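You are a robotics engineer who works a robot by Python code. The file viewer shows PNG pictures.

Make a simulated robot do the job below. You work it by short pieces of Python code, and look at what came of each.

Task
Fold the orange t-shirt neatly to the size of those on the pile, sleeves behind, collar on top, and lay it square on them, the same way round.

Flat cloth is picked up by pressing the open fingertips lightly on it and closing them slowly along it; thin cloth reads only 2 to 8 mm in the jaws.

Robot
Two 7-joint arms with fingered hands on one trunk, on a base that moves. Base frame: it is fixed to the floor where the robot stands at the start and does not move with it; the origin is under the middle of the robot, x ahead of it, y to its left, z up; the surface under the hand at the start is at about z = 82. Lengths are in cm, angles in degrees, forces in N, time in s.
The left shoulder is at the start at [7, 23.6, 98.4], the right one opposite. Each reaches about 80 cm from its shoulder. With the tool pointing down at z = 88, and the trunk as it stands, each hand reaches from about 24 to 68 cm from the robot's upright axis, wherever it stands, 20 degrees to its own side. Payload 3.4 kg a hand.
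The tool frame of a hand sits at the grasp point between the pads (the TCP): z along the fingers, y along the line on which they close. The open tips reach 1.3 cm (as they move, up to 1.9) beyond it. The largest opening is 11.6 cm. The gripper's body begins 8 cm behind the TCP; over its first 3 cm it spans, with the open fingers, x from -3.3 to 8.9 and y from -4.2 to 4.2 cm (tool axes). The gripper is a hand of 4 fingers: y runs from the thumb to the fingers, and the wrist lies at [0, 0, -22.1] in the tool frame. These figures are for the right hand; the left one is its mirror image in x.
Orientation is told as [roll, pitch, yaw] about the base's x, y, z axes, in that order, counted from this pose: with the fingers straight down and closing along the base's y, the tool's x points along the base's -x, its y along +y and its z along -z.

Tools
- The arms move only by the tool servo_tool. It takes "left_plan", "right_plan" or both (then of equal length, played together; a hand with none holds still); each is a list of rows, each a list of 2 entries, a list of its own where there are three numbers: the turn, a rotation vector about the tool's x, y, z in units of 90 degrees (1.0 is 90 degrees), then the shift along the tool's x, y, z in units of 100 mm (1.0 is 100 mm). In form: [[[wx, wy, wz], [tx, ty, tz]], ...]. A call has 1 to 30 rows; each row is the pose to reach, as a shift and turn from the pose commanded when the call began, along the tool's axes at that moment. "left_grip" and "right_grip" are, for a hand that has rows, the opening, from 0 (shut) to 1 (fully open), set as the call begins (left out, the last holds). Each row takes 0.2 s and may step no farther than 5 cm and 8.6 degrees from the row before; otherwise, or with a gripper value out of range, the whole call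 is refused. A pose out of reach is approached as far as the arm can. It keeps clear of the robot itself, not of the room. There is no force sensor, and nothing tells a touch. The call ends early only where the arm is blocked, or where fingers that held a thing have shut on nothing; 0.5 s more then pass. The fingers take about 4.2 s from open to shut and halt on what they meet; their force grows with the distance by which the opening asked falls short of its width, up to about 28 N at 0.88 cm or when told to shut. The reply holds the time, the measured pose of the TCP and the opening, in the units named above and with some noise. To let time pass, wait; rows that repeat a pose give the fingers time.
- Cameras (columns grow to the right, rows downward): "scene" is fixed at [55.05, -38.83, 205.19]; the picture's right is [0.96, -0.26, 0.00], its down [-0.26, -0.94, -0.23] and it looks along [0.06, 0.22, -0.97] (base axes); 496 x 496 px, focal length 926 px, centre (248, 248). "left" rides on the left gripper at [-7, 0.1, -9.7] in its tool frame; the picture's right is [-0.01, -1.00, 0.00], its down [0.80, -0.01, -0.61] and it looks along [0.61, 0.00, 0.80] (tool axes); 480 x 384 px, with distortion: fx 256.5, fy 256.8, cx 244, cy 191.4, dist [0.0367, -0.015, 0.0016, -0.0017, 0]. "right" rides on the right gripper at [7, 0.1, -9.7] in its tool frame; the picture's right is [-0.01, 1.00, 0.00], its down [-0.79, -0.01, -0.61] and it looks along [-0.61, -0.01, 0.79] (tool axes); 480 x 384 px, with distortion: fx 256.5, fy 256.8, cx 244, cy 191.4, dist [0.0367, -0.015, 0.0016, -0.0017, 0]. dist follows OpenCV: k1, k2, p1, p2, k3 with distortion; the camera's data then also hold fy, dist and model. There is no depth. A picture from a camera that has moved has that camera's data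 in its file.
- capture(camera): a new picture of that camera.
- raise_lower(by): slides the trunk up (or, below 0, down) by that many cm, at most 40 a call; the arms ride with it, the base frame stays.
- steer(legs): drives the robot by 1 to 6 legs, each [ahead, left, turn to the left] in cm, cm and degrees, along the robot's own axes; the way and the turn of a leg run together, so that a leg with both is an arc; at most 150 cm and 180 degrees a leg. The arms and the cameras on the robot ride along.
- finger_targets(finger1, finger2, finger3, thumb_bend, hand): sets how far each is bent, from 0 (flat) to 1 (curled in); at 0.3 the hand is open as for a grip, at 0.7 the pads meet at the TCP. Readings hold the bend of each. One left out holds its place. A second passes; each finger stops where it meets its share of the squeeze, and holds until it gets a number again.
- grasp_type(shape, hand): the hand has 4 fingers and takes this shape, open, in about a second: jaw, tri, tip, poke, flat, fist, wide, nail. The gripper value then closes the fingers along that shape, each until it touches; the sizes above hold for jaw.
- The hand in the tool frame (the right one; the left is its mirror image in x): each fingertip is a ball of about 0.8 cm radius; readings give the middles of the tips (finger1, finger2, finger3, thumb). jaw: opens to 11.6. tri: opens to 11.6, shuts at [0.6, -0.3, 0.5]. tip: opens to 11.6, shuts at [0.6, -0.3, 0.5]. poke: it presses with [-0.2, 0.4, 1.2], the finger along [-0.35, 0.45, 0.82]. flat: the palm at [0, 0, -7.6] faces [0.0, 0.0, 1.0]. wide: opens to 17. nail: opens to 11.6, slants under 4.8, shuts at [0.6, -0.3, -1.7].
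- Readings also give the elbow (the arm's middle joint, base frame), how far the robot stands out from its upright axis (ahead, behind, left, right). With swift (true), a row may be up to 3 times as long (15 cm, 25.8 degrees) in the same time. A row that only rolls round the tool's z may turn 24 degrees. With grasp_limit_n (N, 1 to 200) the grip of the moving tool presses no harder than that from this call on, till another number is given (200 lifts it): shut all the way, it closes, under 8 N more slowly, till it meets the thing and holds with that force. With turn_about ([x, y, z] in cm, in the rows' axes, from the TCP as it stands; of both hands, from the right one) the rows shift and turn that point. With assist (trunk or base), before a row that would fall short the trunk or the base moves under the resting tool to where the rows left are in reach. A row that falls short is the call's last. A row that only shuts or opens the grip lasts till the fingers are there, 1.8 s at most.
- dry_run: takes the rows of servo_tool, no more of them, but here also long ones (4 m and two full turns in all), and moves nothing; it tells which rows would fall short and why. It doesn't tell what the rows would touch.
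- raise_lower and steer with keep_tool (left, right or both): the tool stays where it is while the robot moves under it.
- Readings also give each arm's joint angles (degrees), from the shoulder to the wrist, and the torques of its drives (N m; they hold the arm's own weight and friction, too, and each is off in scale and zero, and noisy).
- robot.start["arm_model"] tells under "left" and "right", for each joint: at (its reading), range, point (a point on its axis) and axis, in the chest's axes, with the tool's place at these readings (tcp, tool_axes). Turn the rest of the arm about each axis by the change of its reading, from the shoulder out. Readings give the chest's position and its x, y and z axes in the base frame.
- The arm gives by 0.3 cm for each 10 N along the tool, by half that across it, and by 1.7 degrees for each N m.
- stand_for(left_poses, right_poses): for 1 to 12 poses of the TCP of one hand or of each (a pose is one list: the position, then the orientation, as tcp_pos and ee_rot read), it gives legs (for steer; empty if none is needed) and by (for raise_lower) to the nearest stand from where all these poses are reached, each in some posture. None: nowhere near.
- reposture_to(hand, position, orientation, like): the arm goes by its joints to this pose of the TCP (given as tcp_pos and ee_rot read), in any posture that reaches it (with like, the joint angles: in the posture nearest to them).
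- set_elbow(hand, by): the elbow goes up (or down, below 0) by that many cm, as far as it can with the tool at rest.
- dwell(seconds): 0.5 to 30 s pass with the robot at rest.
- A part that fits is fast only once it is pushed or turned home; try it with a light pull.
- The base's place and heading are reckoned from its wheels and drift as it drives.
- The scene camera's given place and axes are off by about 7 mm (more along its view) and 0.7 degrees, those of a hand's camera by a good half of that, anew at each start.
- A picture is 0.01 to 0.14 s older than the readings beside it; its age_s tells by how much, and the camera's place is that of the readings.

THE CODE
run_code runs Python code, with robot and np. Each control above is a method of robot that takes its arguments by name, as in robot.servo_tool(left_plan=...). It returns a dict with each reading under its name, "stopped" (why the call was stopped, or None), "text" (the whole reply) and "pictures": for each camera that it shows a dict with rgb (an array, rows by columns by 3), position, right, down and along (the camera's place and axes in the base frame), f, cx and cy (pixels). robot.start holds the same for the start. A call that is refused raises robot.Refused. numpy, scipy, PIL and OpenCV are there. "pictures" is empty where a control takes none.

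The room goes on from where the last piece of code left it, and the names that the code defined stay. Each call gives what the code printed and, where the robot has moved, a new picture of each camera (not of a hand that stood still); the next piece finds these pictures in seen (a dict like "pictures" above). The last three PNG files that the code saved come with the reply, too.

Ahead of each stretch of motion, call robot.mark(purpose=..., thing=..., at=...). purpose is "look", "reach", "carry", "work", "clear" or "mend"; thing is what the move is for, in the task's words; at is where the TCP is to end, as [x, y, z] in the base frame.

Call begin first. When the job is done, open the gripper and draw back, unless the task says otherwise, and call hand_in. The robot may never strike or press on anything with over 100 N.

Request:
begin()

```text
The code runs in /workdir/runs/start0.
clock: 0.0
left_tcp_pos: [45.54, 9.22, 106.73]
left_ee_rot: [0.1, 0.1, -0.1]
left_finger_gap: 11.59
left_shape: jaw
left_bend: [0.3, 0.3, 0.3, 0.3]
left_fingertips: [[-1.91, 6.56, 0.53], [1.93, 6.59, 0.53], [1.89, -6.57, 0.5], [-1.91, -6.64, 0.56]]
left_joint angles: [149.8, 12.8, -126.2, 68.0, -32.0, 100.6, -49.1]
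left_joint torques: [8.96, 0.42, 3.7, -3.48, -0.23, -0.05, 0.06]
left_elbow: [22.1, 27.4, 121.0]
right_tcp_pos: [35.41, -27.29, 113.91]
right_ee_rot: [0.0, 0.1, 0.0]
right_finger_gap: 11.59
right_shape: jaw
right_bend: [0.3, 0.3, 0.3, 0.3]
right_fingertips: [[1.85, 6.65, 0.52], [-1.87, 6.61, 0.51], [-1.96, -6.64, 0.52], [1.89, -6.65, 0.55]]
right_joint angles: [-1.8, 146.6, 34.1, 82.3, -31.0, 113.0, 115.1]
right_joint torques: [5.88, 3.4, 2.31, -4.06, 0.01, 0.16, -0.07]
right_elbow: [10.1, -37.3, 122.0]
trunk travel left (down, up): [-49.0, 45.0]
robot x, y, heading: [-0.18, -0.22, 0.0]
stands out: [55.0, 26.0, 35.0, 45.0]
chest position: [0.2, -0.06, 98.36]
chest axes: [[1.0, 0.0, -0.0021], [0.0, 1.0, 0.0006], [0.0021, -0.0006, 1.0]]
at 0 s; pictures: scene, right, left
```

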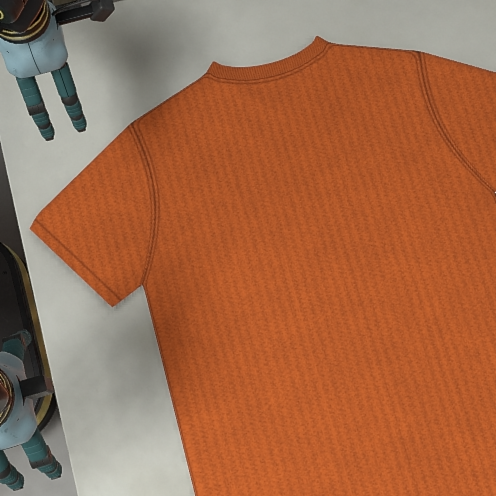

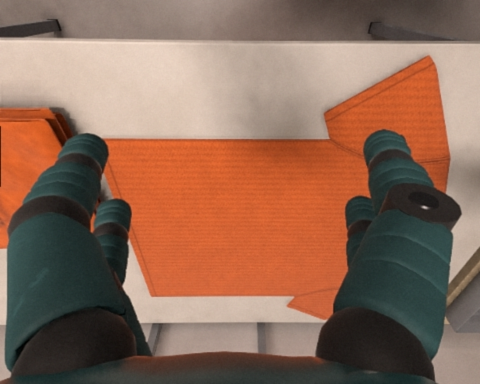

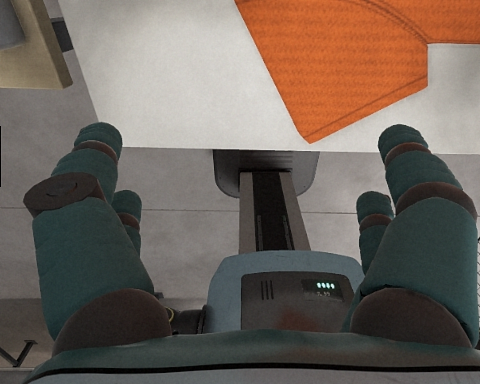

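```python
import numpy as np, cv2
from PIL import Image
S=robot.start
print(S.keys())
for k,p in S['pictures'].items():
    print(k,{a:(b if a!='rgb' else b.shape) for a,b in p.items()})
    Image.fromarray(p['rgb']).resize((p['rgb'].shape[1]*2,p['rgb'].shape[0]*2),Image.LANCZOS).save(f'{k}0.png')
print(S['arm_model'])
print(S['text'])
```

```text
dict_keys(['stopped', 'text', 'clock', 'left_tcp_pos', 'left_ee_rot', 'left_finger_gap', 'left_shape', 'left_bend', 'left_fingertips', 'left_joint angles', 'left_joint torques', 'left_elbow', 'right_tcp_pos', 'right_ee_rot', 'right_finger_gap', 'right_shape', 'right_bend', 'right_fingertips', 'right_joint angles', 'right_joint torques', 'right_elbow', 'trunk travel left (down, up)', 'robot x, y, heading', 'stands out', 'chest position', 'chest axes', 'pictures', 'arm_model'])
scene {'position': array([ 55.05, -38.83, 205.19]), 'right': array([ 0.9648, -0.2631,  0.    ]), 'down': array([-0.2563, -0.9399, -0.2258]), 'along': array([ 0.0594,  0.2178, -0.9742]), 'f': 925.5, 'cx': 248.0, 'cy': 248.0, 'age_s': 0.03, 'rgb': (496, 496, 3)}
right {'position': array([ 28.32, -27.19, 123.86]), 'right': array([9.7e-03, 1.0e+00, 4.0e-04]), 'down': array([ 0.7964, -0.0079,  0.6047]), 'along': array([ 0.6047, -0.0056, -0.7965]), 'f': 256.5, 'cx': 244.0, 'cy': 191.4, 'fy': 256.8, 'dist': array([ 0.0367, -0.015 ,  0.0016, -0.0017,  0.    ]), 'model': 'radial', 'age_s': 0.049, 'rgb': (384, 480, 3)}
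left {'position': array([ 52.6 ,   9.37, 116.4 ]), 'right': array([ 0.006 , -1.    , -0.0027]), 'down': array([-0.7932, -0.0065,  0.6088]), 'along': array([-0.6088, -0.0016, -0.7933]), 'f': 256.5, 'cx': 244.0, 'cy': 191.4, 'fy': 256.8, 'dist': array([ 0.0367, -0.015 ,  0.0016, -0.0017,  0.    ]), 'model': 'radial', 'age_s': 0.042, 'rgb': (384, 480, 3)}
{'left': {'at': [149.79, 12.8, -126.25, 67.96, -31.97, 100.61, -49.08], 'range': [[-66.0, 170.0], [-23.0, 147.0], [-147.0, 147.0], [2.0, 144.0], [-164.0, 164.0], [-115.0, 115.0], [-172.0, 172.0]], 'point': [[6.8, 16.98, 0.01], [6.8, 23.67, 0.01], [10.81, 25.5, 6.93], [21.89, 27.49, 22.67], [29.74, 22.66, 26.87], [45.03, 9.33, 30.7], [45.04, 9.34, 25.2]], 'axis': [[0.0, -1.0, 0.0006], [-0.8652, 0.0003, 0.5014], [-0.489, -0.2222, -0.8435], [0.6321, 0.5762, -0.5181], [-0.7407, 0.6457, -0.1856], [0.6567, 0.7541, 0.0025], [-0.0028, -0.0009, 1.0]], 'slides': [False, False, False, False, False, False, False], 'tcp': [45.09, 9.35, 8.56], 'tool_axes': [[-1.0, 0.0022, -0.0028], [0.0022, 1.0, 0.0009], [0.0028, 0.0009, -1.0]]}, 'right': {'at': [-1.8, 146.62, 34.13, 82.31, -30.98, 113.04, 115.09], 'range': [[-66.0, 170.0], [-23.0, 147.0], [-147.0, 147.0], [2.0, 144.0], [-164.0, 164.0], [-115.0, 115.0], [-172.0, 172.0]], 'point': [[6.8, -16.86, 0.03], [6.8, -23.55, 0.04], [7.0, -28.06, 6.89], [9.86, -37.24, 23.69], [17.7, -35.18, 29.77], [34.87, -27.11, 37.89], [34.89, -27.12, 32.39]], 'axis': [[0.0, -1.0, 0.0006], [-0.9996, 0.0, 0.0293], [0.0245, -0.5497, 0.835], [-0.5474, 0.6915, 0.4713], [0.8322, 0.3909, 0.3932], [-0.4242, 0.9056, -0.0023], [0.0028, -0.0012, -1.0]], 'slides': [False, False, False, False, False, False, False], 'tcp': [34.93, -27.14, 15.75], 'tool_axes': [[-1.0, -0.0001, -0.0028], [-0.0001, 1.0, -0.0012], [0.0028, -0.0012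, -1.0]]}}
clock: 0.0
left_tcp_pos: [45.54, 9.22, 106.73]
left_ee_rot: [0.1, 0.1, -0.1]
left_finger_gap: 11.59
left_shape: jaw
left_bend: [0.3, 0.3, 0.3, 0.3]
left_fingertips: [[-1.91, 6.56, 0.53], [1.93, 6.59, 0.53], [1.89, -6.57, 0.5], [-1.91, -6.64, 0.56]]
left_joint angles: [149.8, 12.8, -126.2, 68.0, -32.0, 100.6, -49.1]
left_joint torques: [8.96, 0.42, 3.7, -3.48, -0.23, -0.05, 0.06]
left_elbow: [22.1, 27.4, 121.0]
right_tcp_pos: [35.41, -27.29, 113.91]
right_ee_rot: [0.0, 0.1, 0.0]
right_finger_gap: 11.59
right_shape: jaw
right_bend: [0.3, 0.3, 0.3, 0.3]
right_fingertips: [[1.85, 6.65, 0.52], [-1.87, 6.61, 0.51], [-1.96, -6.64, 0.52], [1.89, -6.65, 0.55]]
right_joint angles: [-1.8, 146.6, 34.1, 82.3, -31.0, 113.0, 115.1]
right_joint torques: [5.88, 3.4, 2.31, -4.06, 0.01, 0.16, -0.07]
right_elbow: [10.1, -37.3, 122.0]
trunk travel left (down, up): [-49.0, 45.0]
robot x, y, heading: [-0.18, -0.22, 0.0]
stands out: [55.0, 26.0, 35.0, 45.0]
chest position: [0.2, -0.06, 98.36]
chest axes: [[1.0, 0.0, -0.0021], [0.0, 1.0, 0.0006], [0.0021, -0.0006, 1.0]]
at 0 s; pictures: scene0.png, right0.png, left0.png
```

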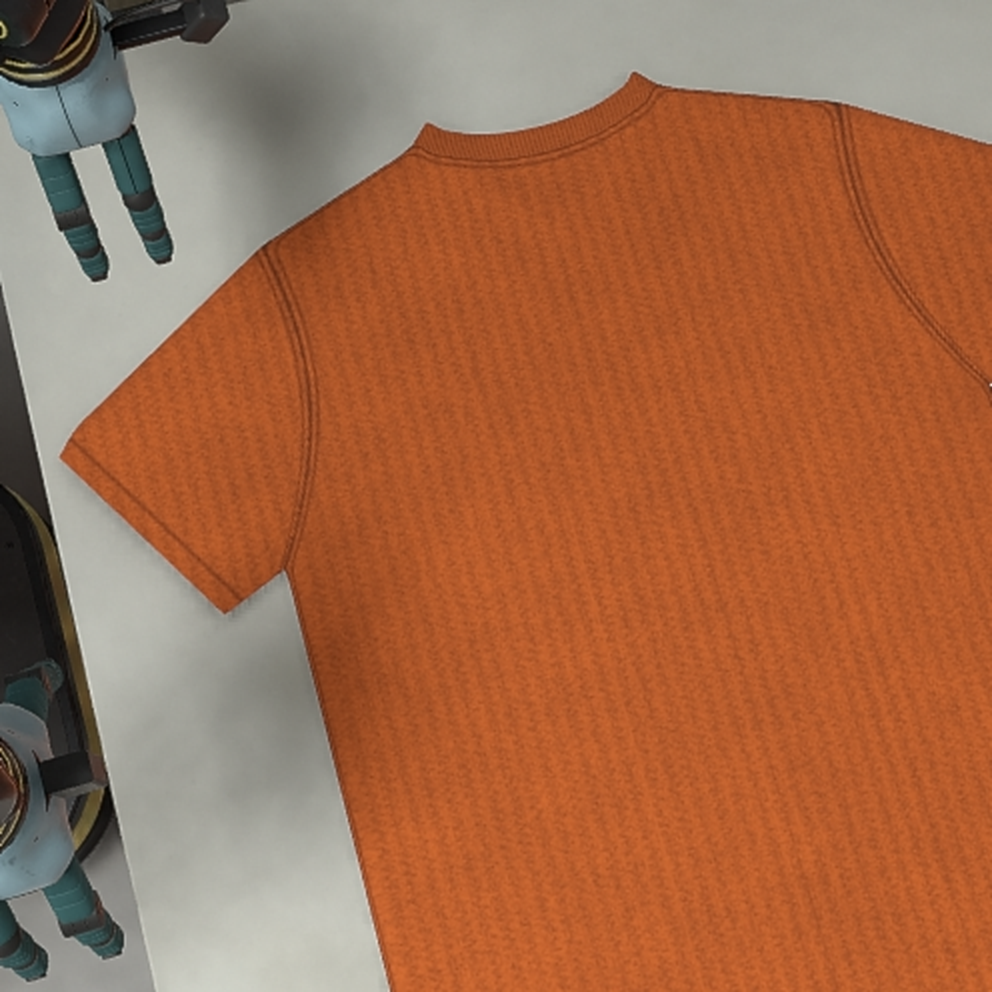

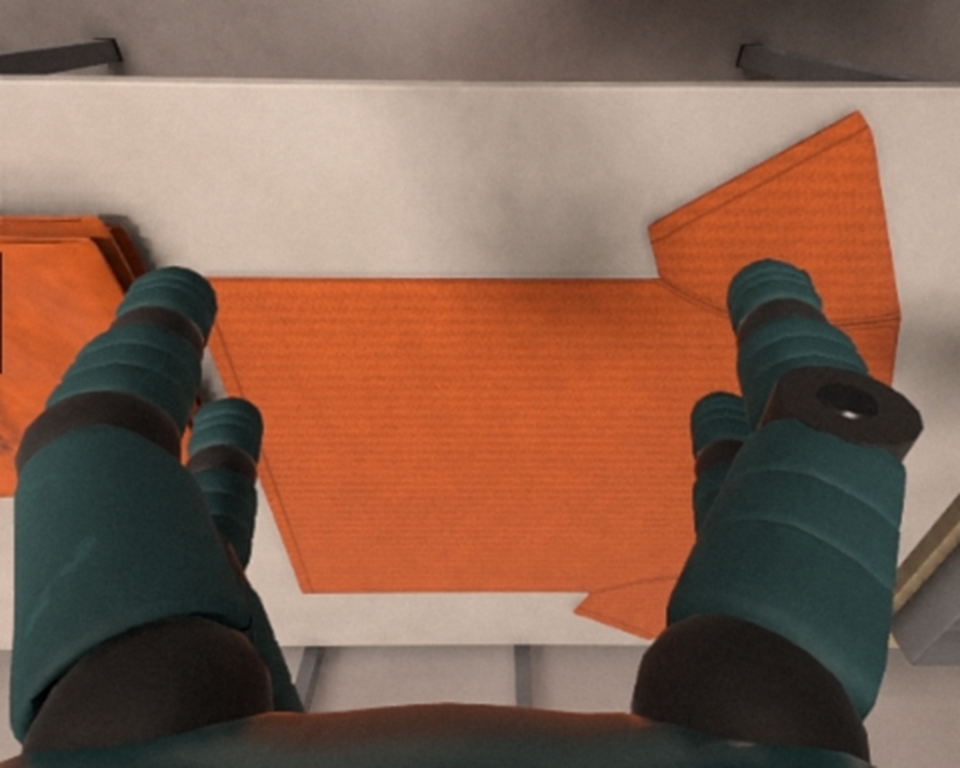

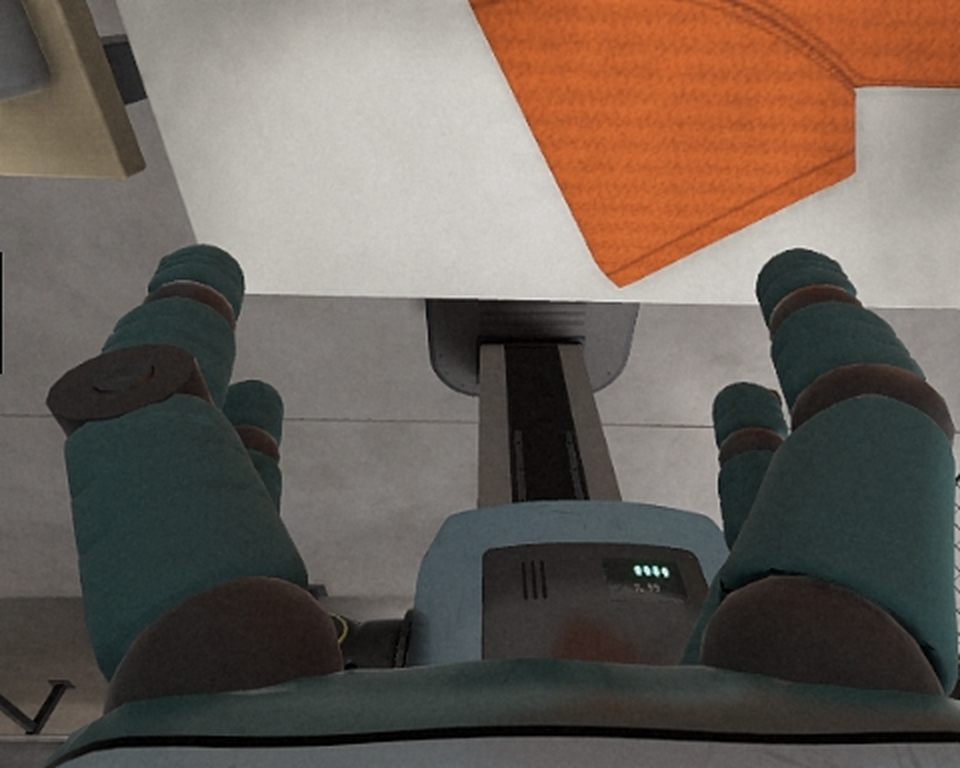

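```python
def proj(p,P):
    P=np.asarray(P,float); d=P-p['position']
    x=d@p['right']; y=d@p['down']; z=d@p['along']
    a=x/z; b=y/z
    if 'dist' in p:
        k1,k2,p1,p2,k3=p['dist']; r2=a*a+b*b
        g=1+k1*r2+k2*r2*r2
        a,b=a*g+2*p1*a*b+p2*(r2+2*a*a), b*g+p1*(r2+2*b*b)+2*p2*a*b
        bad=(r2>2.2)|(z<=0)
    else: bad=z<=0
    u=p['cx']+p['f']*a; v=p['cy']+p.get('fy',p['f'])*b
    return np.where(bad,-1e4,u),np.where(bad,-1e4,v)
def ray(p,u,v):
    if 'dist' in p:
        K=np.array([[p['f'],0,p['cx']],[0,p['fy'],p['cy']],[0,0,1]])
        a,b=cv2.undistortPoints(np.array([[[u,v]]],float),K,np.array(p['dist']))[0,0]
    else: a=(u-p['cx'])/p['f']; b=(v-p['cy'])/p['f']
    return p['along']+a*p['right']+b*p['down']
def bp(p,u,v,z=82.):
    r=ray(p,u,v); return p['position']+r*(z-p['position'][2])/r[2]
def ortho(p,x0,x1,y0,y1,z=82.,s=8,grid=10):
    # picture up = +x, picture left = +y
    xs=np.arange(x1,x0,-1/s); ys=np.arange(y1,y0,-1/s)
    X,Y=np.meshgrid(xs,ys,indexing='ij')
    u,v=proj(p,np.stack([X,Y,np.full_like(X,z)],-1))
    im=cv2.remap(p['rgb'],u.astype('f4'),v.astype('f4'),cv2.INTER_CUBIC)
    im=np.ascontiguousarray(im)
    if grid:
        ov=im.copy()
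        for x in np.arange(np.ceil(x0/grid)*grid,x1,grid):
            r=int((x1-x)*s); cv2.line(ov,(0,r),(im.shape[1],r),(0,255,255),1); cv2.putText(im,f'{x:.0f}',(2,r-2),0,0.45,(0,0,255),1);cv2.putText(ov,f'{x:.0f}',(2,r-2),0,0.45,(0,0,255),1)
        for y in np.arange(np.ceil(y0/grid)*grid,y1,grid):
            c=int((y1-y)*s); cv2.line(ov,(c,0),(c,im.shape[0]),(0,255,255),1); cv2.putText(im,f'{y:.0f}',(c+2,12),0,0.45,(0,0,255),1);cv2.putText(ov,f'{y:.0f}',(c+2,12),0,0.45,(0,0,255),1)
        im=cv2.addWeighted(im,0.65,ov,0.35,0)
    return im
P0=S['pictures']
for k in P0: Image.fromarray(ortho(P0[k],15,125,-110,35,s=7)).save(f'o_{k}.png')
for n,(u,v) in dict(sl_tip=(61,457),sl_low=(225,613),pit=(287,570),sh=(268,243),col1=(428,122),col2=(636,71),colb1=(414,148),colb2=(660,86),sh2=(838,102),pit2=(990,385),side=(390,990),tab1=(0,270),tab2=(157,990)).items():
    print(n,bp(P0['scene'],u/2-.25,v/2-.25).round(1))
for n,(u,v) in dict(sl_tip=(860,111),sl_low=(649,229),pit=(660,279),sh=(900,316),hemfar=(302,592),sidenear=(215,278),pit2=(590,593),sl2=(574,611),tab1=(0,78),tab2=(950,85),tabf1=(280,647),tabf2=(640,645),pile1=(97,216),pile2=(0,216),pile3=(0,497)).items():
    print(n,bp(P0['right'],u/2-.25,v/2-.25).round(1))
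for n,(u,v) in dict(sl_tip=(620,288),sl_low=(856,173),pit=(856,87),t1=(245,294),t2=(950,308),t3=(195,240),t4=(110,0)).items():
    print(n,bp(P0['left'],u/2-.25,v/2-.25).round(1))
```

```text
sl_tip [34.4 -0.7 82. ]
sl_low [ 42.8 -14.2  82. ]
pit [ 47.5 -12.5  82. ]
sh [51.8 10.7 82. ]
col1 [65.1 16.6 82. ]
col2 [80.6 16.5 82. ]
colb1 [63.6 14.9 82. ]
colb2 [81.9 14.9 82. ]
sh2 [93.9 10.3 82. ]
pit2 [ 97.6 -12.6  82. ]
side [ 47.4 -40.9  82. ]
tab1 [33.2 13.7 82. ]
tab2 [ 32.9 -37.   82. ]
sl_tip [35.6 -0.4 82. ]
sl_low [ 44.1 -14.   82. ]
pit [ 48.7 -12.2  82. ]
sh [52.7 10.5 82. ]
hemfar [ 97.9 -55.   82. ]
sidenear [ 48.2 -51.3  82. ]
pit2 [ 98.8 -12.9  82. ]
sl2 [103.7 -14.8  82. ]
tab1 [ 33.1 -61.   82. ]
tab2 [34.1  5.2 82. ]
tabf1 [113.8 -62.   82. ]
tabf2 [114.1  -3.1  82. ]
pile1 [ 42.8 -58.9  82. ]
pile2 [ 42.7 -66.6  82. ]
pile3 [ 76.4 -85.9  82. ]
sl_tip [35.1 -0.4 82. ]
sl_low [ 43.2 -14.   82. ]
pit [ 48.  -11.9  82. ]
t1 [34.4 27.4 82. ]
t2 [ 33.6 -25.1  82. ]
t3 [38.5 29.6 82. ]
t4 [51.7 29.5 82. ]
at 0 s; pictures: o_scene.png, o_right.png, o_left.png
```

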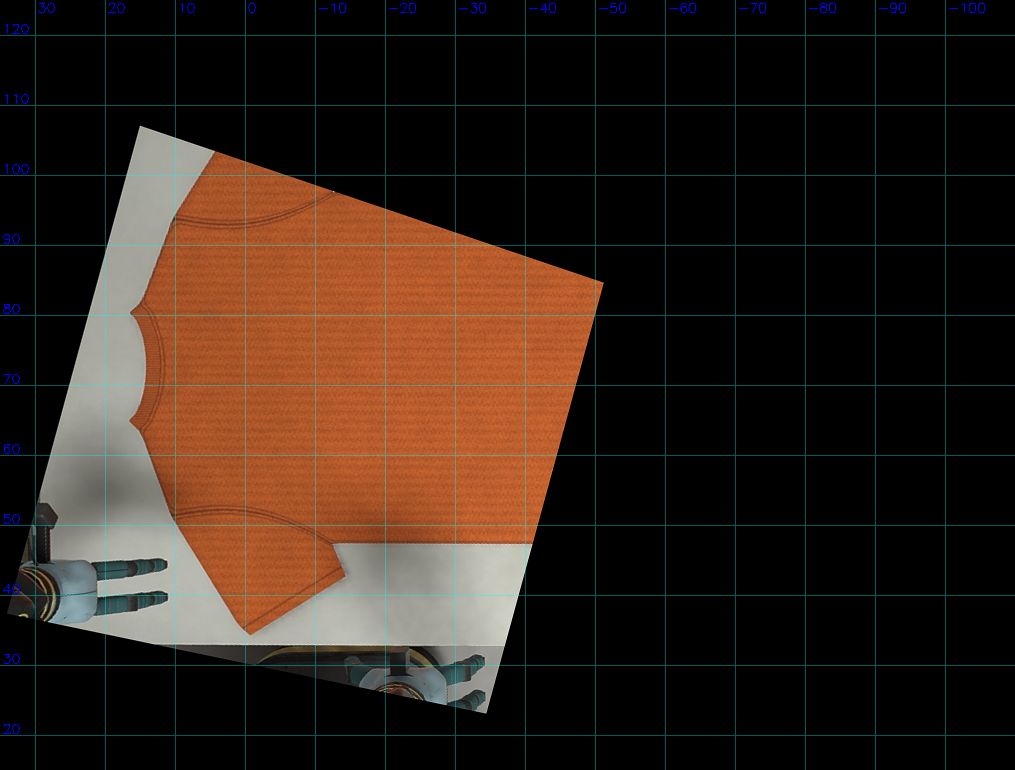

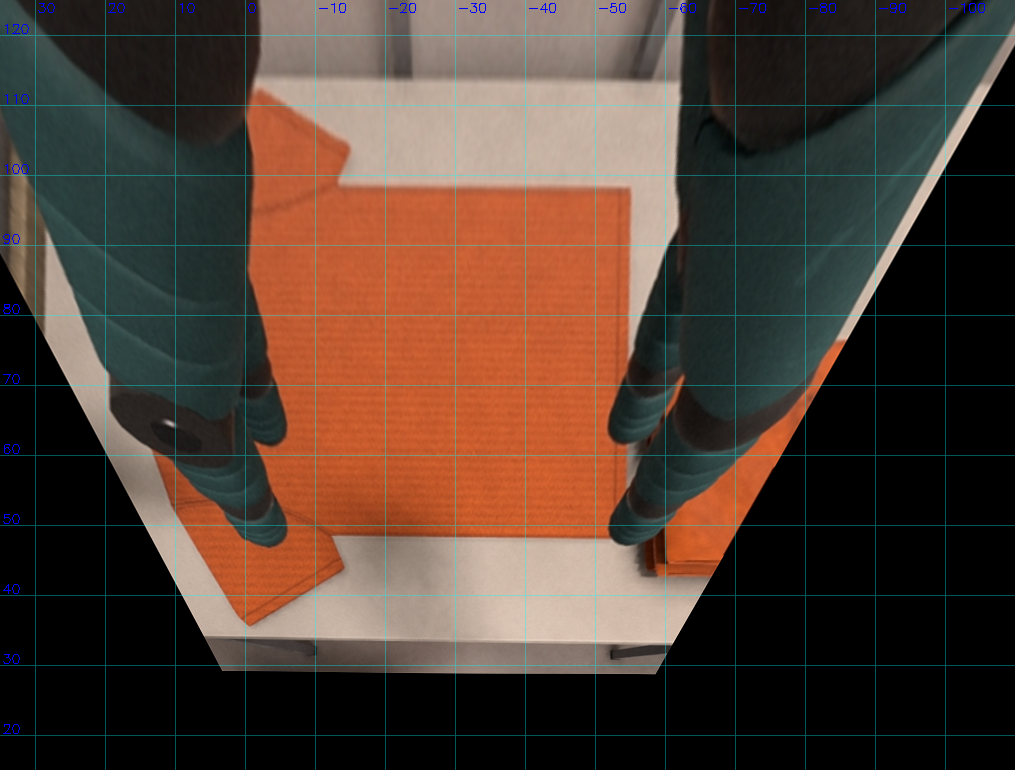

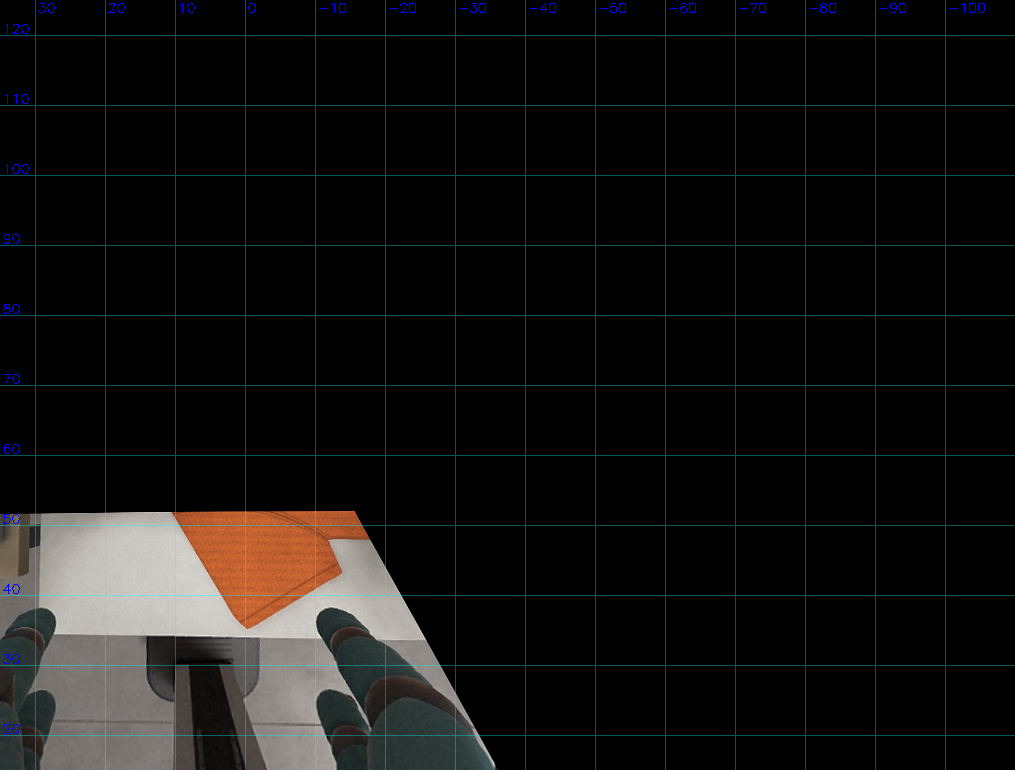

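```python
from scipy.spatial.transform import Rotation as Rot, Slerp
from scipy.optimize import least_squares
R0=np.diag([-1.,1,-1])
def RPY(r): return Rot.from_euler('xyz',r,degrees=True).as_matrix()@R0
def toRPY(R): return Rot.from_matrix(R@R0).as_euler('xyz',degrees=True)
AM=S['arm_model']
def fk(h,q,all=False):
    m=AM[h]; R=np.eye(3); t=np.zeros(3); pts=[]
    for i in range(7):
        a=np.array(m['axis'][i]); a=a/np.linalg.norm(a); p=np.array(m['point'][i])
        pts.append(R@p+t)
        Ri=Rot.from_rotvec(a*np.radians(q[i]-m['at'][i])).as_matrix()
        t=t+R@(p-Ri@p); R=R@Ri
    P=R@np.array(m['tcp'])+t; RR=R@np.array(m['tool_axes']).T
    return (P,RR,pts) if all else (P,RR)
for h in AM:
    P,RR,pts=fk(h,AM[h]['at'],True)
    print(h,np.linalg.norm(pts[3]-pts[1]),np.linalg.norm(pts[5]-pts[3]),np.linalg.norm(P-pts[5]))
    q=list(AM[h]['at']); 
    for e in (2,30,60,90,120,144):
        q[3]=e; P,RR,pts=fk(h,q,True); print(e,round(np.linalg.norm(pts[5]-pts[1]),1),end='; ')
    print()
def tilt(ty=0,yaw=0,tx=0):
    # yaw first, then lean: ty>0 fingers point to +x, tx>0 fingers point to +y
    return Rot.from_euler('x',tx,degrees=True).as_matrix()@Rot.from_euler('y',-ty,degrees=True).as_matrix()@RPY([0,0,yaw])
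def pose(p,R): return list(map(float,p))+list(map(float,toRPY(R)))
for nm,L,Rr in [
 ('near start',[pose([39,-2,83],tilt(0,90))],[pose([51,-52,83],tilt(0,90))]),
 ('near whole',[pose([39,-2,83],tilt(0,90)),pose([60,-2,102],tilt(0,90)),pose([83,-2,85],tilt(0,90))],[pose([51,-52,83],tilt(0,90)),pose([70,-52,85],tilt(0,90))]),
 ('far start',[pose([107,-2,83],tilt(0,90))],[pose([95,-52,83],tilt(0,90))]),
 ('far whole',[pose([107,-2,83],tilt(0,90)),pose([63,-2,85],tilt(30,90))],[pose([95,-52,83],tilt(0,90)),pose([76,-52,85],tilt(30,90))]),
 ('far whole tilt',[pose([107,-2,83],tilt(25,90)),pose([63,-2,85],tilt(0,90))],[pose([95,-52,83],tilt(0,90)),pose([76,-52,85],tilt(30,90))]),
 ]:
    try: print(nm,robot.stand_for(left_poses=L,right_poses=Rr))
    except Exception as e: print(nm,e)
```

```text
left 27.491382286091035 30.491410265843722 22.14009033405239
2 57.8; 30 57.2; 60 52.9; 90 44.9; 120 33.9; 144 23.5; 
right 27.497312595961084 30.491916961712985 22.14010162578302
2 57.8; 30 57.2; 60 52.9; 90 44.9; 120 33.9; 144 23.5; 
near start {'stopped': None, 'text': 'legs: [[7.5, -7.5, 0.0]]\nby: 0.0', 'legs': [[7.5, -7.5, 0.0]], 'by': 0.0, 'pictures': {}}
near whole {'stopped': None, 'text': 'legs: [[30.0, -22.5, 0.0]]\nby: 30.0', 'legs': [[30.0, -22.5, 0.0]], 'by': 30.0, 'pictures': {}}
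far start {'stopped': None, 'text': 'legs: None\nby: None', 'legs': None, 'by': None, 'pictures': {}}
far whole {'stopped': None, 'text': 'legs: None\nby: None', 'legs': None, 'by': None, 'pictures': {}}
far whole tilt {'stopped': None, 'text': 'legs: None\nby: None', 'legs': None, 'by': None, 'pictures': {}}
at 0 s; pictures: scene
```

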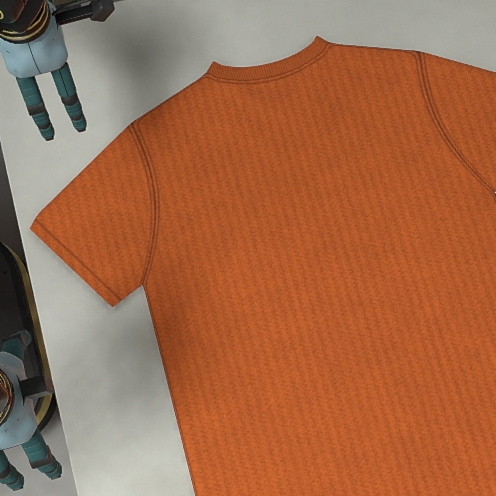

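```python
robot.mark(purpose="reach",thing="orange t-shirt",at=[43,-54,114])
r=robot.steer(legs=[[8,-27,0]])
print(r['text'])
P1={k:robot.capture(camera=k)['pictures'][k] for k in ('right','left','scene')}
def big(p,n,k=2): Image.fromarray(p['rgb']).resize((p['rgb'].shape[1]*k,p['rgb'].shape[0]*k),Image.LANCZOS).save(n)
big(P1['right'],'a.png')
Image.fromarray(ortho(P1['right'],25,115,-115,-15,z=85,s=9)).save('b.png')
```

```text
clock: 2.4
left_tcp_pos: [53.44, -17.36, 106.73]
left_ee_rot: [0.2, 0.2, 0.0]
left_finger_gap: 11.59
left_shape: jaw
left_bend: [0.3, 0.3, 0.3, 0.3]
left_fingertips: [[-1.91, 6.56, 0.53], [1.93, 6.59, 0.53], [1.89, -6.57, 0.5], [-1.91, -6.64, 0.56]]
left_joint angles: [149.7, 12.7, -126.2, 67.8, -31.9, 100.7, -49.1]
left_joint torques: [9.33, 0.68, 3.74, -3.29, -0.22, -0.09, 0.06]
left_elbow: [30.0, 0.8, 121.0]
right_tcp_pos: [43.46, -53.85, 113.88]
right_ee_rot: [0.1, 0.2, 0.2]
right_finger_gap: 11.59
right_shape: jaw
right_bend: [0.3, 0.3, 0.3, 0.3]
right_fingertips: [[1.85, 6.65, 0.52], [-1.87, 6.61, 0.51], [-1.96, -6.64, 0.52], [1.89, -6.65, 0.55]]
right_joint angles: [-1.9, 146.7, 34.1, 82.2, -30.9, 113.1, 115.1]
right_joint torques: [6.25, 3.48, 2.52, -3.95, 0.03, 0.19, -0.05]
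right_elbow: [18.2, -63.9, 122.0]
trunk travel left (down, up): [-49.0, 45.0]
robot x, y, heading: [7.7, -26.45, 0.0]
stands out: [55.0, 26.0, 35.0, 45.0]
chest position: [8.16, -26.75, 98.35]
chest axes: [[1.0, 0.0032, -0.0025], [-0.0032, 1.0, 0.0015], [0.0025, -0.0015, 1.0]]
at 2 s; pictures: scene, right, left, a.png, b.png
```

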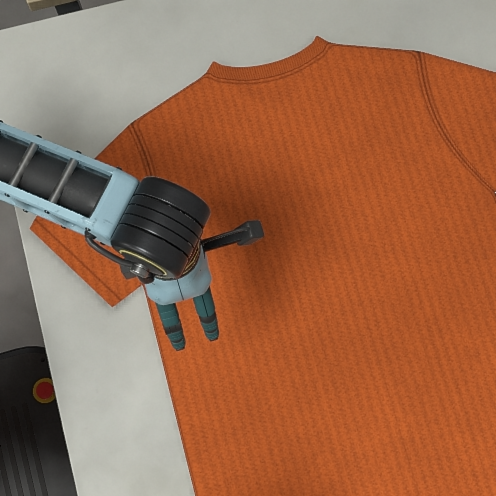

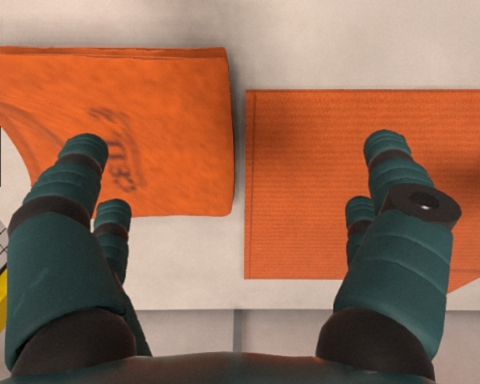

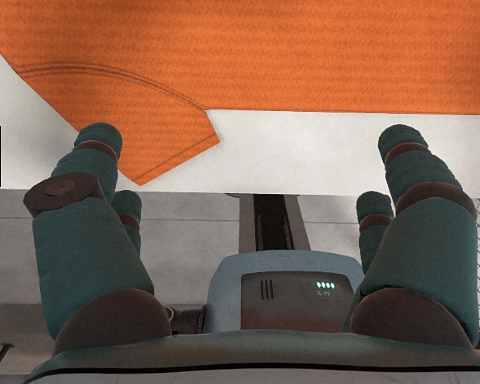

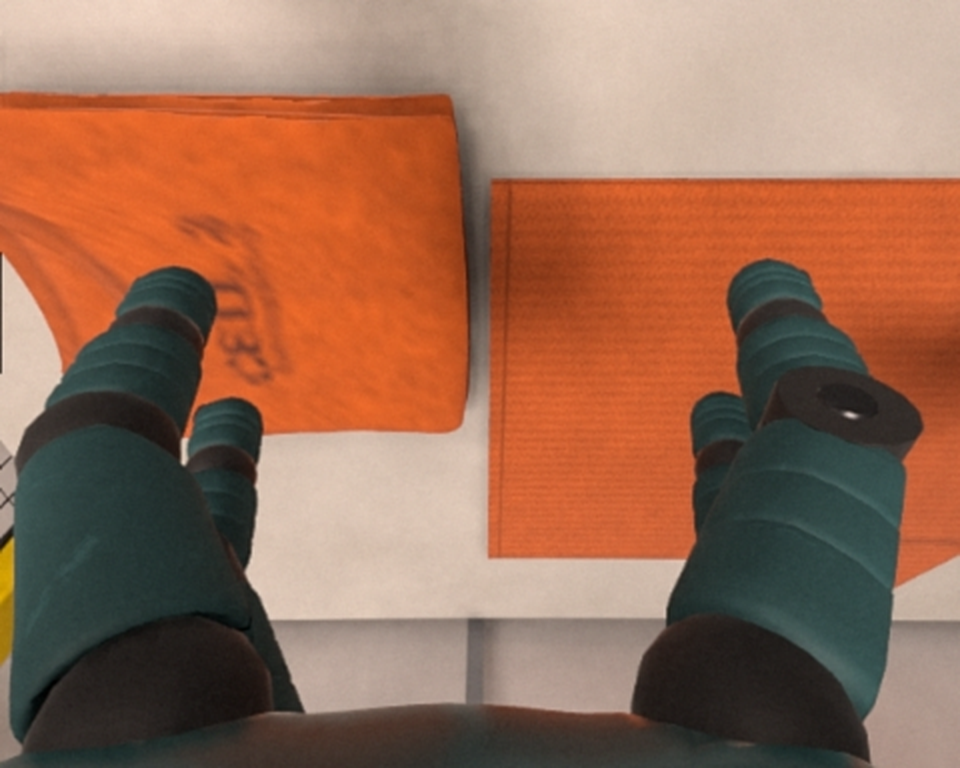

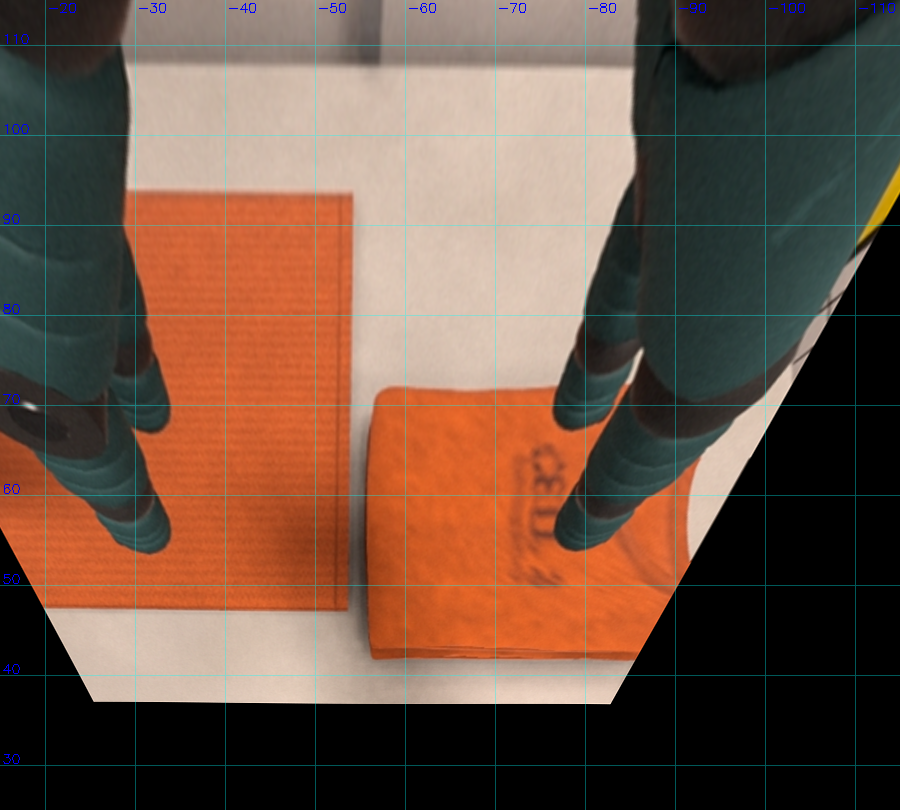

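```python
def tri(obs):
    A=np.zeros((3,3)); b=np.zeros(3)
    for p,u,v in obs:
        d=ray(p,u,v); d/=np.linalg.norm(d); M=np.eye(3)-np.outer(d,d); A+=M; b+=M@p['position']
    X=np.linalg.solve(A,b)
    return X.round(2),[np.round(np.array(proj(p,X))-[u,v],1).tolist() for p,u,v in obs]
def crop(p,u0,v0,u1,v1,k=6):
    im=cv2.resize(p['rgb'][v0:v1,u0:u1],None,fx=k,fy=k,interpolation=cv2.INTER_CUBIC)
    for u in range((u0//10+1)*10,u1,10):
        c=int((u-u0+.5)*k); cv2.line(im,(c,0),(c,6),(0,0,255),1); cv2.putText(im,str(u),(c-10,18),0,.35,(0,0,255),1)
    for v in range((v0//10+1)*10,v1,10):
        c=int((v-v0+.5)*k); cv2.line(im,(0,c),(6,c),(0,0,255),1); cv2.putText(im,str(v),(8,c+4),0,.35,(0,0,255),1)
    return im
h=lambda u,v:(u/2-.25,v/2-.25)
print('hem far',tri([(P0['right'],*h(302,592)),(P1['right'],*h(489,557))]))
print('pile top near corner',tri([(P0['right'],*h(88,238)),(P1['right'],*h(452,114))]))
print('pile low near corner',tri([(P0['right'],*h(97,216)),(P1['right'],*h(449,95))]))
print('sleeve tip',tri([(P0['left'],*h(620,288)),(P1['left'],141,185.5)]))
print('sleeve low',tri([(P0['left'],*h(856,173)),(P1['left'],219.5,142)]))
print('pit',tri([(P0['left'],*h(856,87)),(P1['left'],207,109.5)]))
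print('sleeve low',tri([(P0['left'],*h(856,173)),(P1['left'],219.5,142),(P0['right'],*h(649,229))]))
for n,(u,v) in dict(hn=(491,180),hf=(489,557)).items(): print(n,bp(P1['right'],*h(u,v)).round(1))
Image.fromarray(crop(P0['right'],0,90,120,210,8)).save('a.png')
Image.fromarray(crop(P1['right'],140,30,260,150,8)).save('b.png')
Image.fromarray(crop(P1['left'],110,90,240,200,8)).save('c.png')
```

```text
hem far (array([ 95.55, -54.02,  83.44]), [[0.0, 0.1], [-0.0, -0.1]])
pile top near corner (array([ 42.47, -56.04,  87.59]), [[0.2, 0.3], [-0.1, -0.4]])
pile low near corner (array([ 41.69, -56.33,  85.38]), [[0.4, 0.6], [-0.2, -0.8]])
sleeve tip (array([35.18, -0.33, 82.12]), [[0.1, 0.1], [-0.0, -0.1]])
sleeve low (array([ 43.36, -13.68,  82.41]), [[0.0, -0.0], [0.0, 0.1]])
pit (array([ 47.88, -12.12,  81.62]), [[0.0, 0.5], [-0.1, -0.4]])
sleeve low (array([ 43.59, -13.83,  82.58]), [[2.8, -1.6], [0.9, -0.9], [2.4, -2.0]])
hn [ 48.1 -53.6  82. ]
hf [ 97.7 -54.   82. ]
at 2 s; pictures: a.png, b.png, c.png
```

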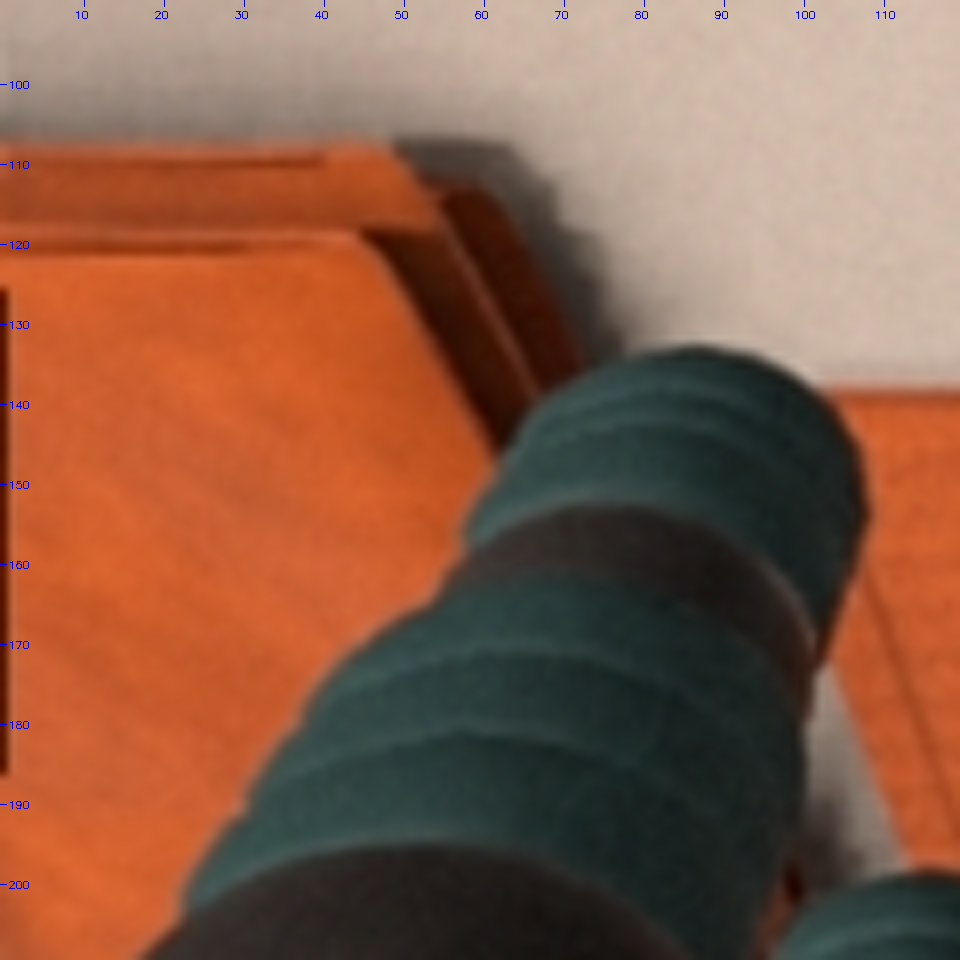

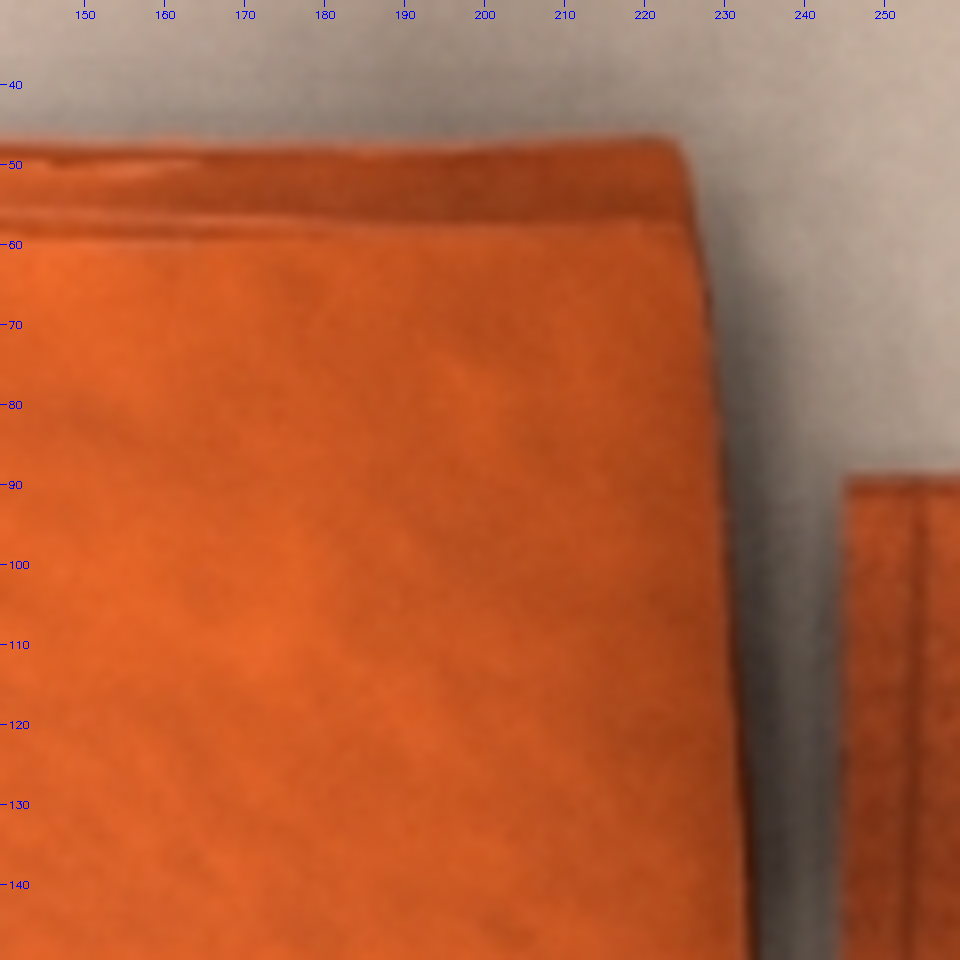

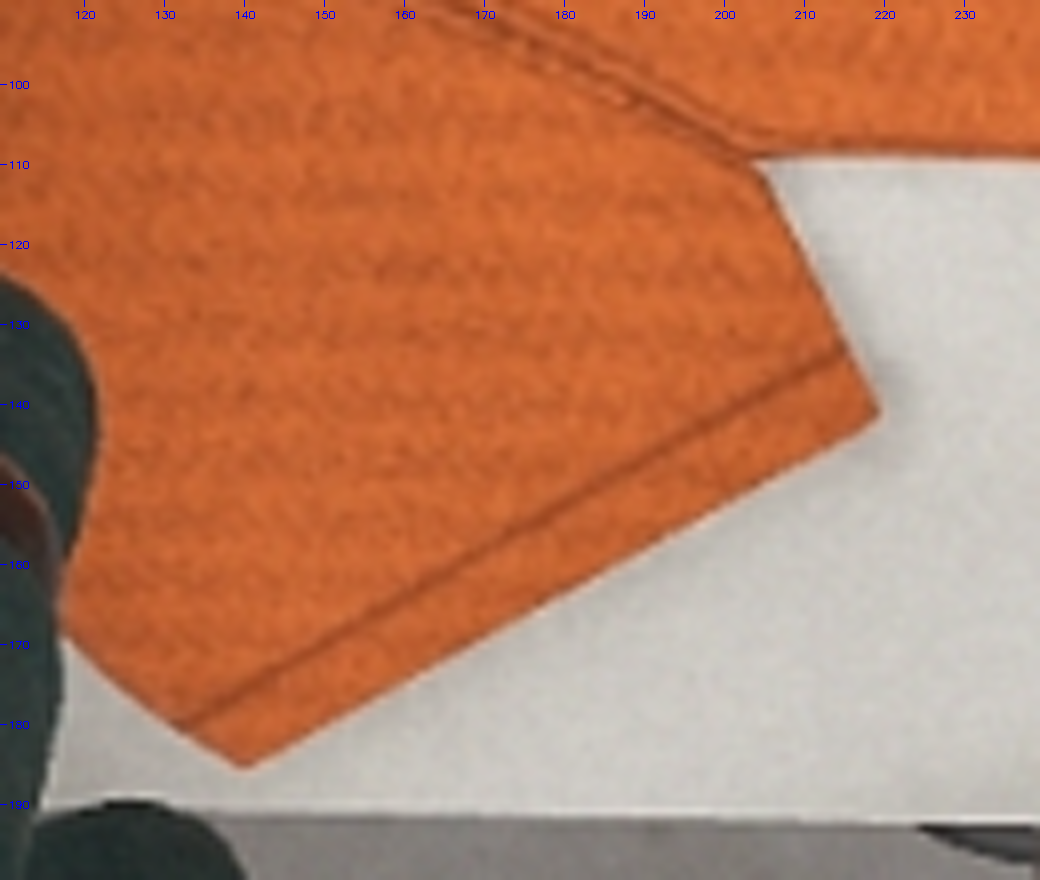

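```python
H=('left','right')
CMD={}
def sync(r,hs=H):
    for h in hs: CMD[h]=(np.array(r[h+'_tcp_pos'],float),RPY(r[h+'_ee_rot']))
sync(r); last=r
def rows_of(h,poses,base=None):
    p0,Ra=base or CMD[h]
    return [[(Rot.from_matrix(Ra.T@R).as_rotvec()/(np.pi/2)).tolist(),((Ra.T@(np.array(p)-p0))/10).tolist()] for p,R in poses]
def dry(L=None,Rr=None,off=(0,0,0)):
    kw={}
    off=np.array(off,float)
    if L: kw['left_plan']=rows_of('left',[(np.array(p)-off,R) for p,R in L])
    if Rr: kw['right_plan']=rows_of('right',[(np.array(p)-off,R) for p,R in Rr])
    try: return robot.dry_run(**kw)['text']
    except robot.Refused as e: return 'REFUSED '+str(e)
for up in (15,22,28):
    L=[([41,-1.5,92],tilt(0,90)),([41,-1.5,83.7],tilt(0,90)),([35,-1.5,84],tilt(0,90)),([30,-1.5,84],tilt(0,90)),([26.5,-1.5,84],tilt(0,90)),([33,-1.5,93],tilt(-5,90)),([43,-1.5,96],tilt(-10,90)),([52,-1.5,92],tilt(-20,90)),([58,-1.5,85],tilt(-25,90))]
    Rr=[([51.5,-50.5,92],tilt(0,90)),([51.5,-50.5,83.7],tilt(0,90)),([46,-50.5,84],tilt(0,90)),([41,-50.5,84],tilt(0,90)),([37,-50.5,84],tilt(0,90)),([39,-50.5,87],tilt(-5,90)),([43,-50.5,88],tilt(-10,90)),([46,-50.5,87],tilt(-20,90)),([48,-50.5,85],tilt(-45,90))]
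    print(up,dry(L,Rr,(0,0,up)),'\n')
```

```text
15 left hand would fall short: row 3, 4, 5, 6 (row 3: joint 4 at its end (1 is at the shoulder); short by 2.2 cm and 0.0 degrees; another posture of the arm reaches the last pose; with assist the robot looks for a place from which the rows are in reach)
right hand would fall short: row 5, 9 (row 5: joint 4 at its end (1 is at the shoulder); short by 0.5 cm and 0.0 degrees; another posture of the arm reaches the last pose; with assist the robot looks for a place from which the rows are in reach)
left fingertips at the last pose, as now bent (base frame): [[51.7, 0.5, 72.4], [51.7, -3.3, 72.4], [63.7, -3.3, 66.8], [63.7, 0.5, 66.8]]
right fingertips at the last pose, as now bent (base frame): [[42.9, -52.3, 74.4], [42.9, -48.5, 74.4], [52.2, -48.5, 65.1], [52.2, -52.3, 65.1]] 

22 left hand would fall short: row 4, 5, 6 (row 4: joint 4 at its end (1 is at the shoulder); short by 3.6 cm and 0.0 degrees; another posture of the arm reaches the last pose; with assist the robot looks for a place from which the rows are in reach)
right hand would fall short: row 9 (row 9: joint 1, 2 at its end (1 is at the shoulder); short by 2.4 cm and 21.0 degrees; another posture of the arm reaches the last pose; with assist the robot looks for a place from which the rows are in reach)
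left fingertips at the last pose, as now bent (base frame): [[51.7, 0.5, 65.4], [51.7, -3.3, 65.4], [63.7, -3.3, 59.8], [63.7, 0.5, 59.8]]
right fingertips at the last pose, as now bent (base frame): [[42.9, -52.3, 67.4], [42.9, -48.5, 67.4], [52.3, -48.5, 58.1], [52.3, -52.3, 58.1]] 

28 left hand would fall short: row 6 (row 6: joint 4 at its end (1 is at the shoulder); short by 11.2 cm and 6.0 degrees; another posture of the arm reaches the last pose; with assist the robot looks for a place from which the rows are in reach)
right hand would fall short: row 2, 3, 8, 9 (row 2: joint 1, 2 at its end (1 is at the shoulder); short by 3.9 cm and 0.0 degrees; another posture of the arm reaches the last pose; with assist the robot looks for a place from which the rows are in reach)
left fingertips at the last pose, as now bent (base frame): [[51.7, 0.5, 59.4], [51.7, -3.3, 59.4], [63.7, -3.3, 53.8], [63.7, 0.5, 53.8]]
right fingertips at the last pose, as now bent (base frame): [[42.9, -52.3, 61.4], [42.9, -48.5, 61.4], [52.3, -48.5, 52.1], [52.3, -52.3, 52.1]]
at 2 s; pictures: scene
```

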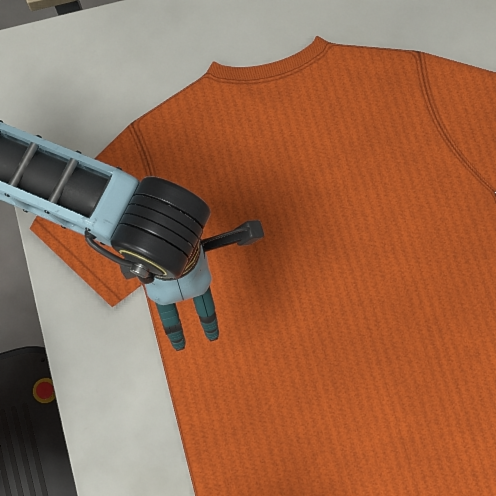

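```python
for up,bx in ((0,0),(8,0),(12,0),(8,-3),(12,-3)):
    L=[([41,-1.5,92],tilt(0,90)),([41,-1.5,83.7],tilt(0,90)),([43.4,-1.5,83.3],tilt(0,90)),([35,-1,84],tilt(-15,90)),([30,0,84],tilt(-25,90)),([26.5,0.5,84],tilt(-30,90)),([33,.5,93],tilt(-30,90)),([43,.5,96],tilt(-30,90)),([52,.5,92],tilt(-30,90)),([58,.5,85],tilt(-30,90))]
    Rr=[([51.5,-50.5,92],tilt(0,90)),([51.5,-50.5,83.7],tilt(0,90)),([53,-50.5,83.3],tilt(0,90)),([46,-50,84],tilt(-15,90)),([41,-49,84],tilt(-25,90)),([37,-48.5,84],tilt(-30,90)),([39,-48.5,87],tilt(-30,90)),([43,-48.5,88],tilt(-30,90)),([46,-48.5,87],tilt(-35,90)),([48,-48.5,85],tilt(-45,90))]
    print(up,bx,'\n'.join(dry(L,Rr,(bx,0,up)).split('\n')[:-2]),'\n')
def ik(h,p,R,q0,chest,w=0.02):
    rg=np.array(AM[h]['range'])
    def f(q):
        P,RR=fk(h,q)
        return np.r_[P+chest-p,Rot.from_matrix(RR@R.T).as_rotvec()*30,w*(q-q0)*0.1]
    s=least_squares(f,np.clip(q0,rg[:,0]+1,rg[:,1]-1),bounds=(rg[:,0],rg[:,1]))
    return s.x,np.linalg.norm(s.fun[:6])
ch=np.array(last['chest position'])
for q0 in ([140,30,-115,90,-30,100,25],[120,45,-100,90,-30,100,25],[100,55,-80,90,-30,100,25]):
    q,e=ik('right',np.array([51.5,-50.5,94]),tilt(0,90),np.array(q0,float),ch); print(q.round(),e, (fk('right',q,True)[2][3]+ch).round())
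    qa=np.array(last['right_joint angles'])
    print([ (fk('right',qa+(q-qa)*t)[0]+ch).round().tolist() for t in np.linspace(0,1,6)])
```

```text
0 0 every row is in reach 

8 0 left hand would fall short: row 6 (row 6: joint 4 at its end (1 is at the shoulder); short by 0.7 cm and 1.0 degrees; another posture of the arm reaches the last pose; with assist the robot looks for a place from which the rows are in reach)
right hand would fall short: row 10 (row 10: joint 1, 2 at its end (1 is at the shoulder); short by 1.1 cm and 4.0 degrees; another posture of the arm reaches the last pose; with assist the robot looks for a place from which the rows are in reach) 

12 0 right hand would fall short: row 10 (row 10: joint 1, 2 at its end (1 is at the shoulder); short by 1.9 cm and 8.0 degrees; another posture of the arm reaches the last pose; with assist the robot looks for a place from which the rows are in reach) 

8 -3 right hand would fall short: row 10 (row 10: joint 1, 2 at its end (1 is at the shoulder); short by 2.3 cm and 9.0 degrees; another posture of the arm reaches the last pose; with assist the robot looks for a place from which the rows are in reach) 

12 -3 right hand would fall short: row 10 (row 10: joint 1, 2 at its end (1 is at the shoulder); short by 3.1 cm and 11.0 degrees; another posture of the arm reaches the last pose; with assist the robot looks for a place from which the rows are in reach) 

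[ 148.   47. -130.  103.  -54.   90.   42.] 0.0006407694075870452 [ 27. -69. 114.]
[[43.0, -54.0, 114.0], [39.0, -69.0, 111.0], [42.0, -71.0, 101.0], [48.0, -61.0, 96.0], [51.0, -51.0, 94.0], [52.0, -50.0, 94.0]]
[ 131.   53. -109.  103.  -63.   99.   47.] 0.0005456656183878986 [ 29. -71. 110.]
[[43.0, -54.0, 114.0], [39.0, -68.0, 111.0], [40.0, -72.0, 102.0], [46.0, -65.0, 95.0], [50.0, -55.0, 94.0], [52.0, -50.0, 94.0]]
[115.  55. -89. 103. -71. 108.  51.] 0.0004762518432210059 [ 31. -71. 106.]
[[43.0, -54.0, 114.0], [39.0, -68.0, 111.0], [40.0, -72.0, 103.0], [45.0, -68.0, 96.0], [49.0, -58.0, 93.0], [52.0, -51.0, 94.0]]
at 2 s; pictures: scene
```

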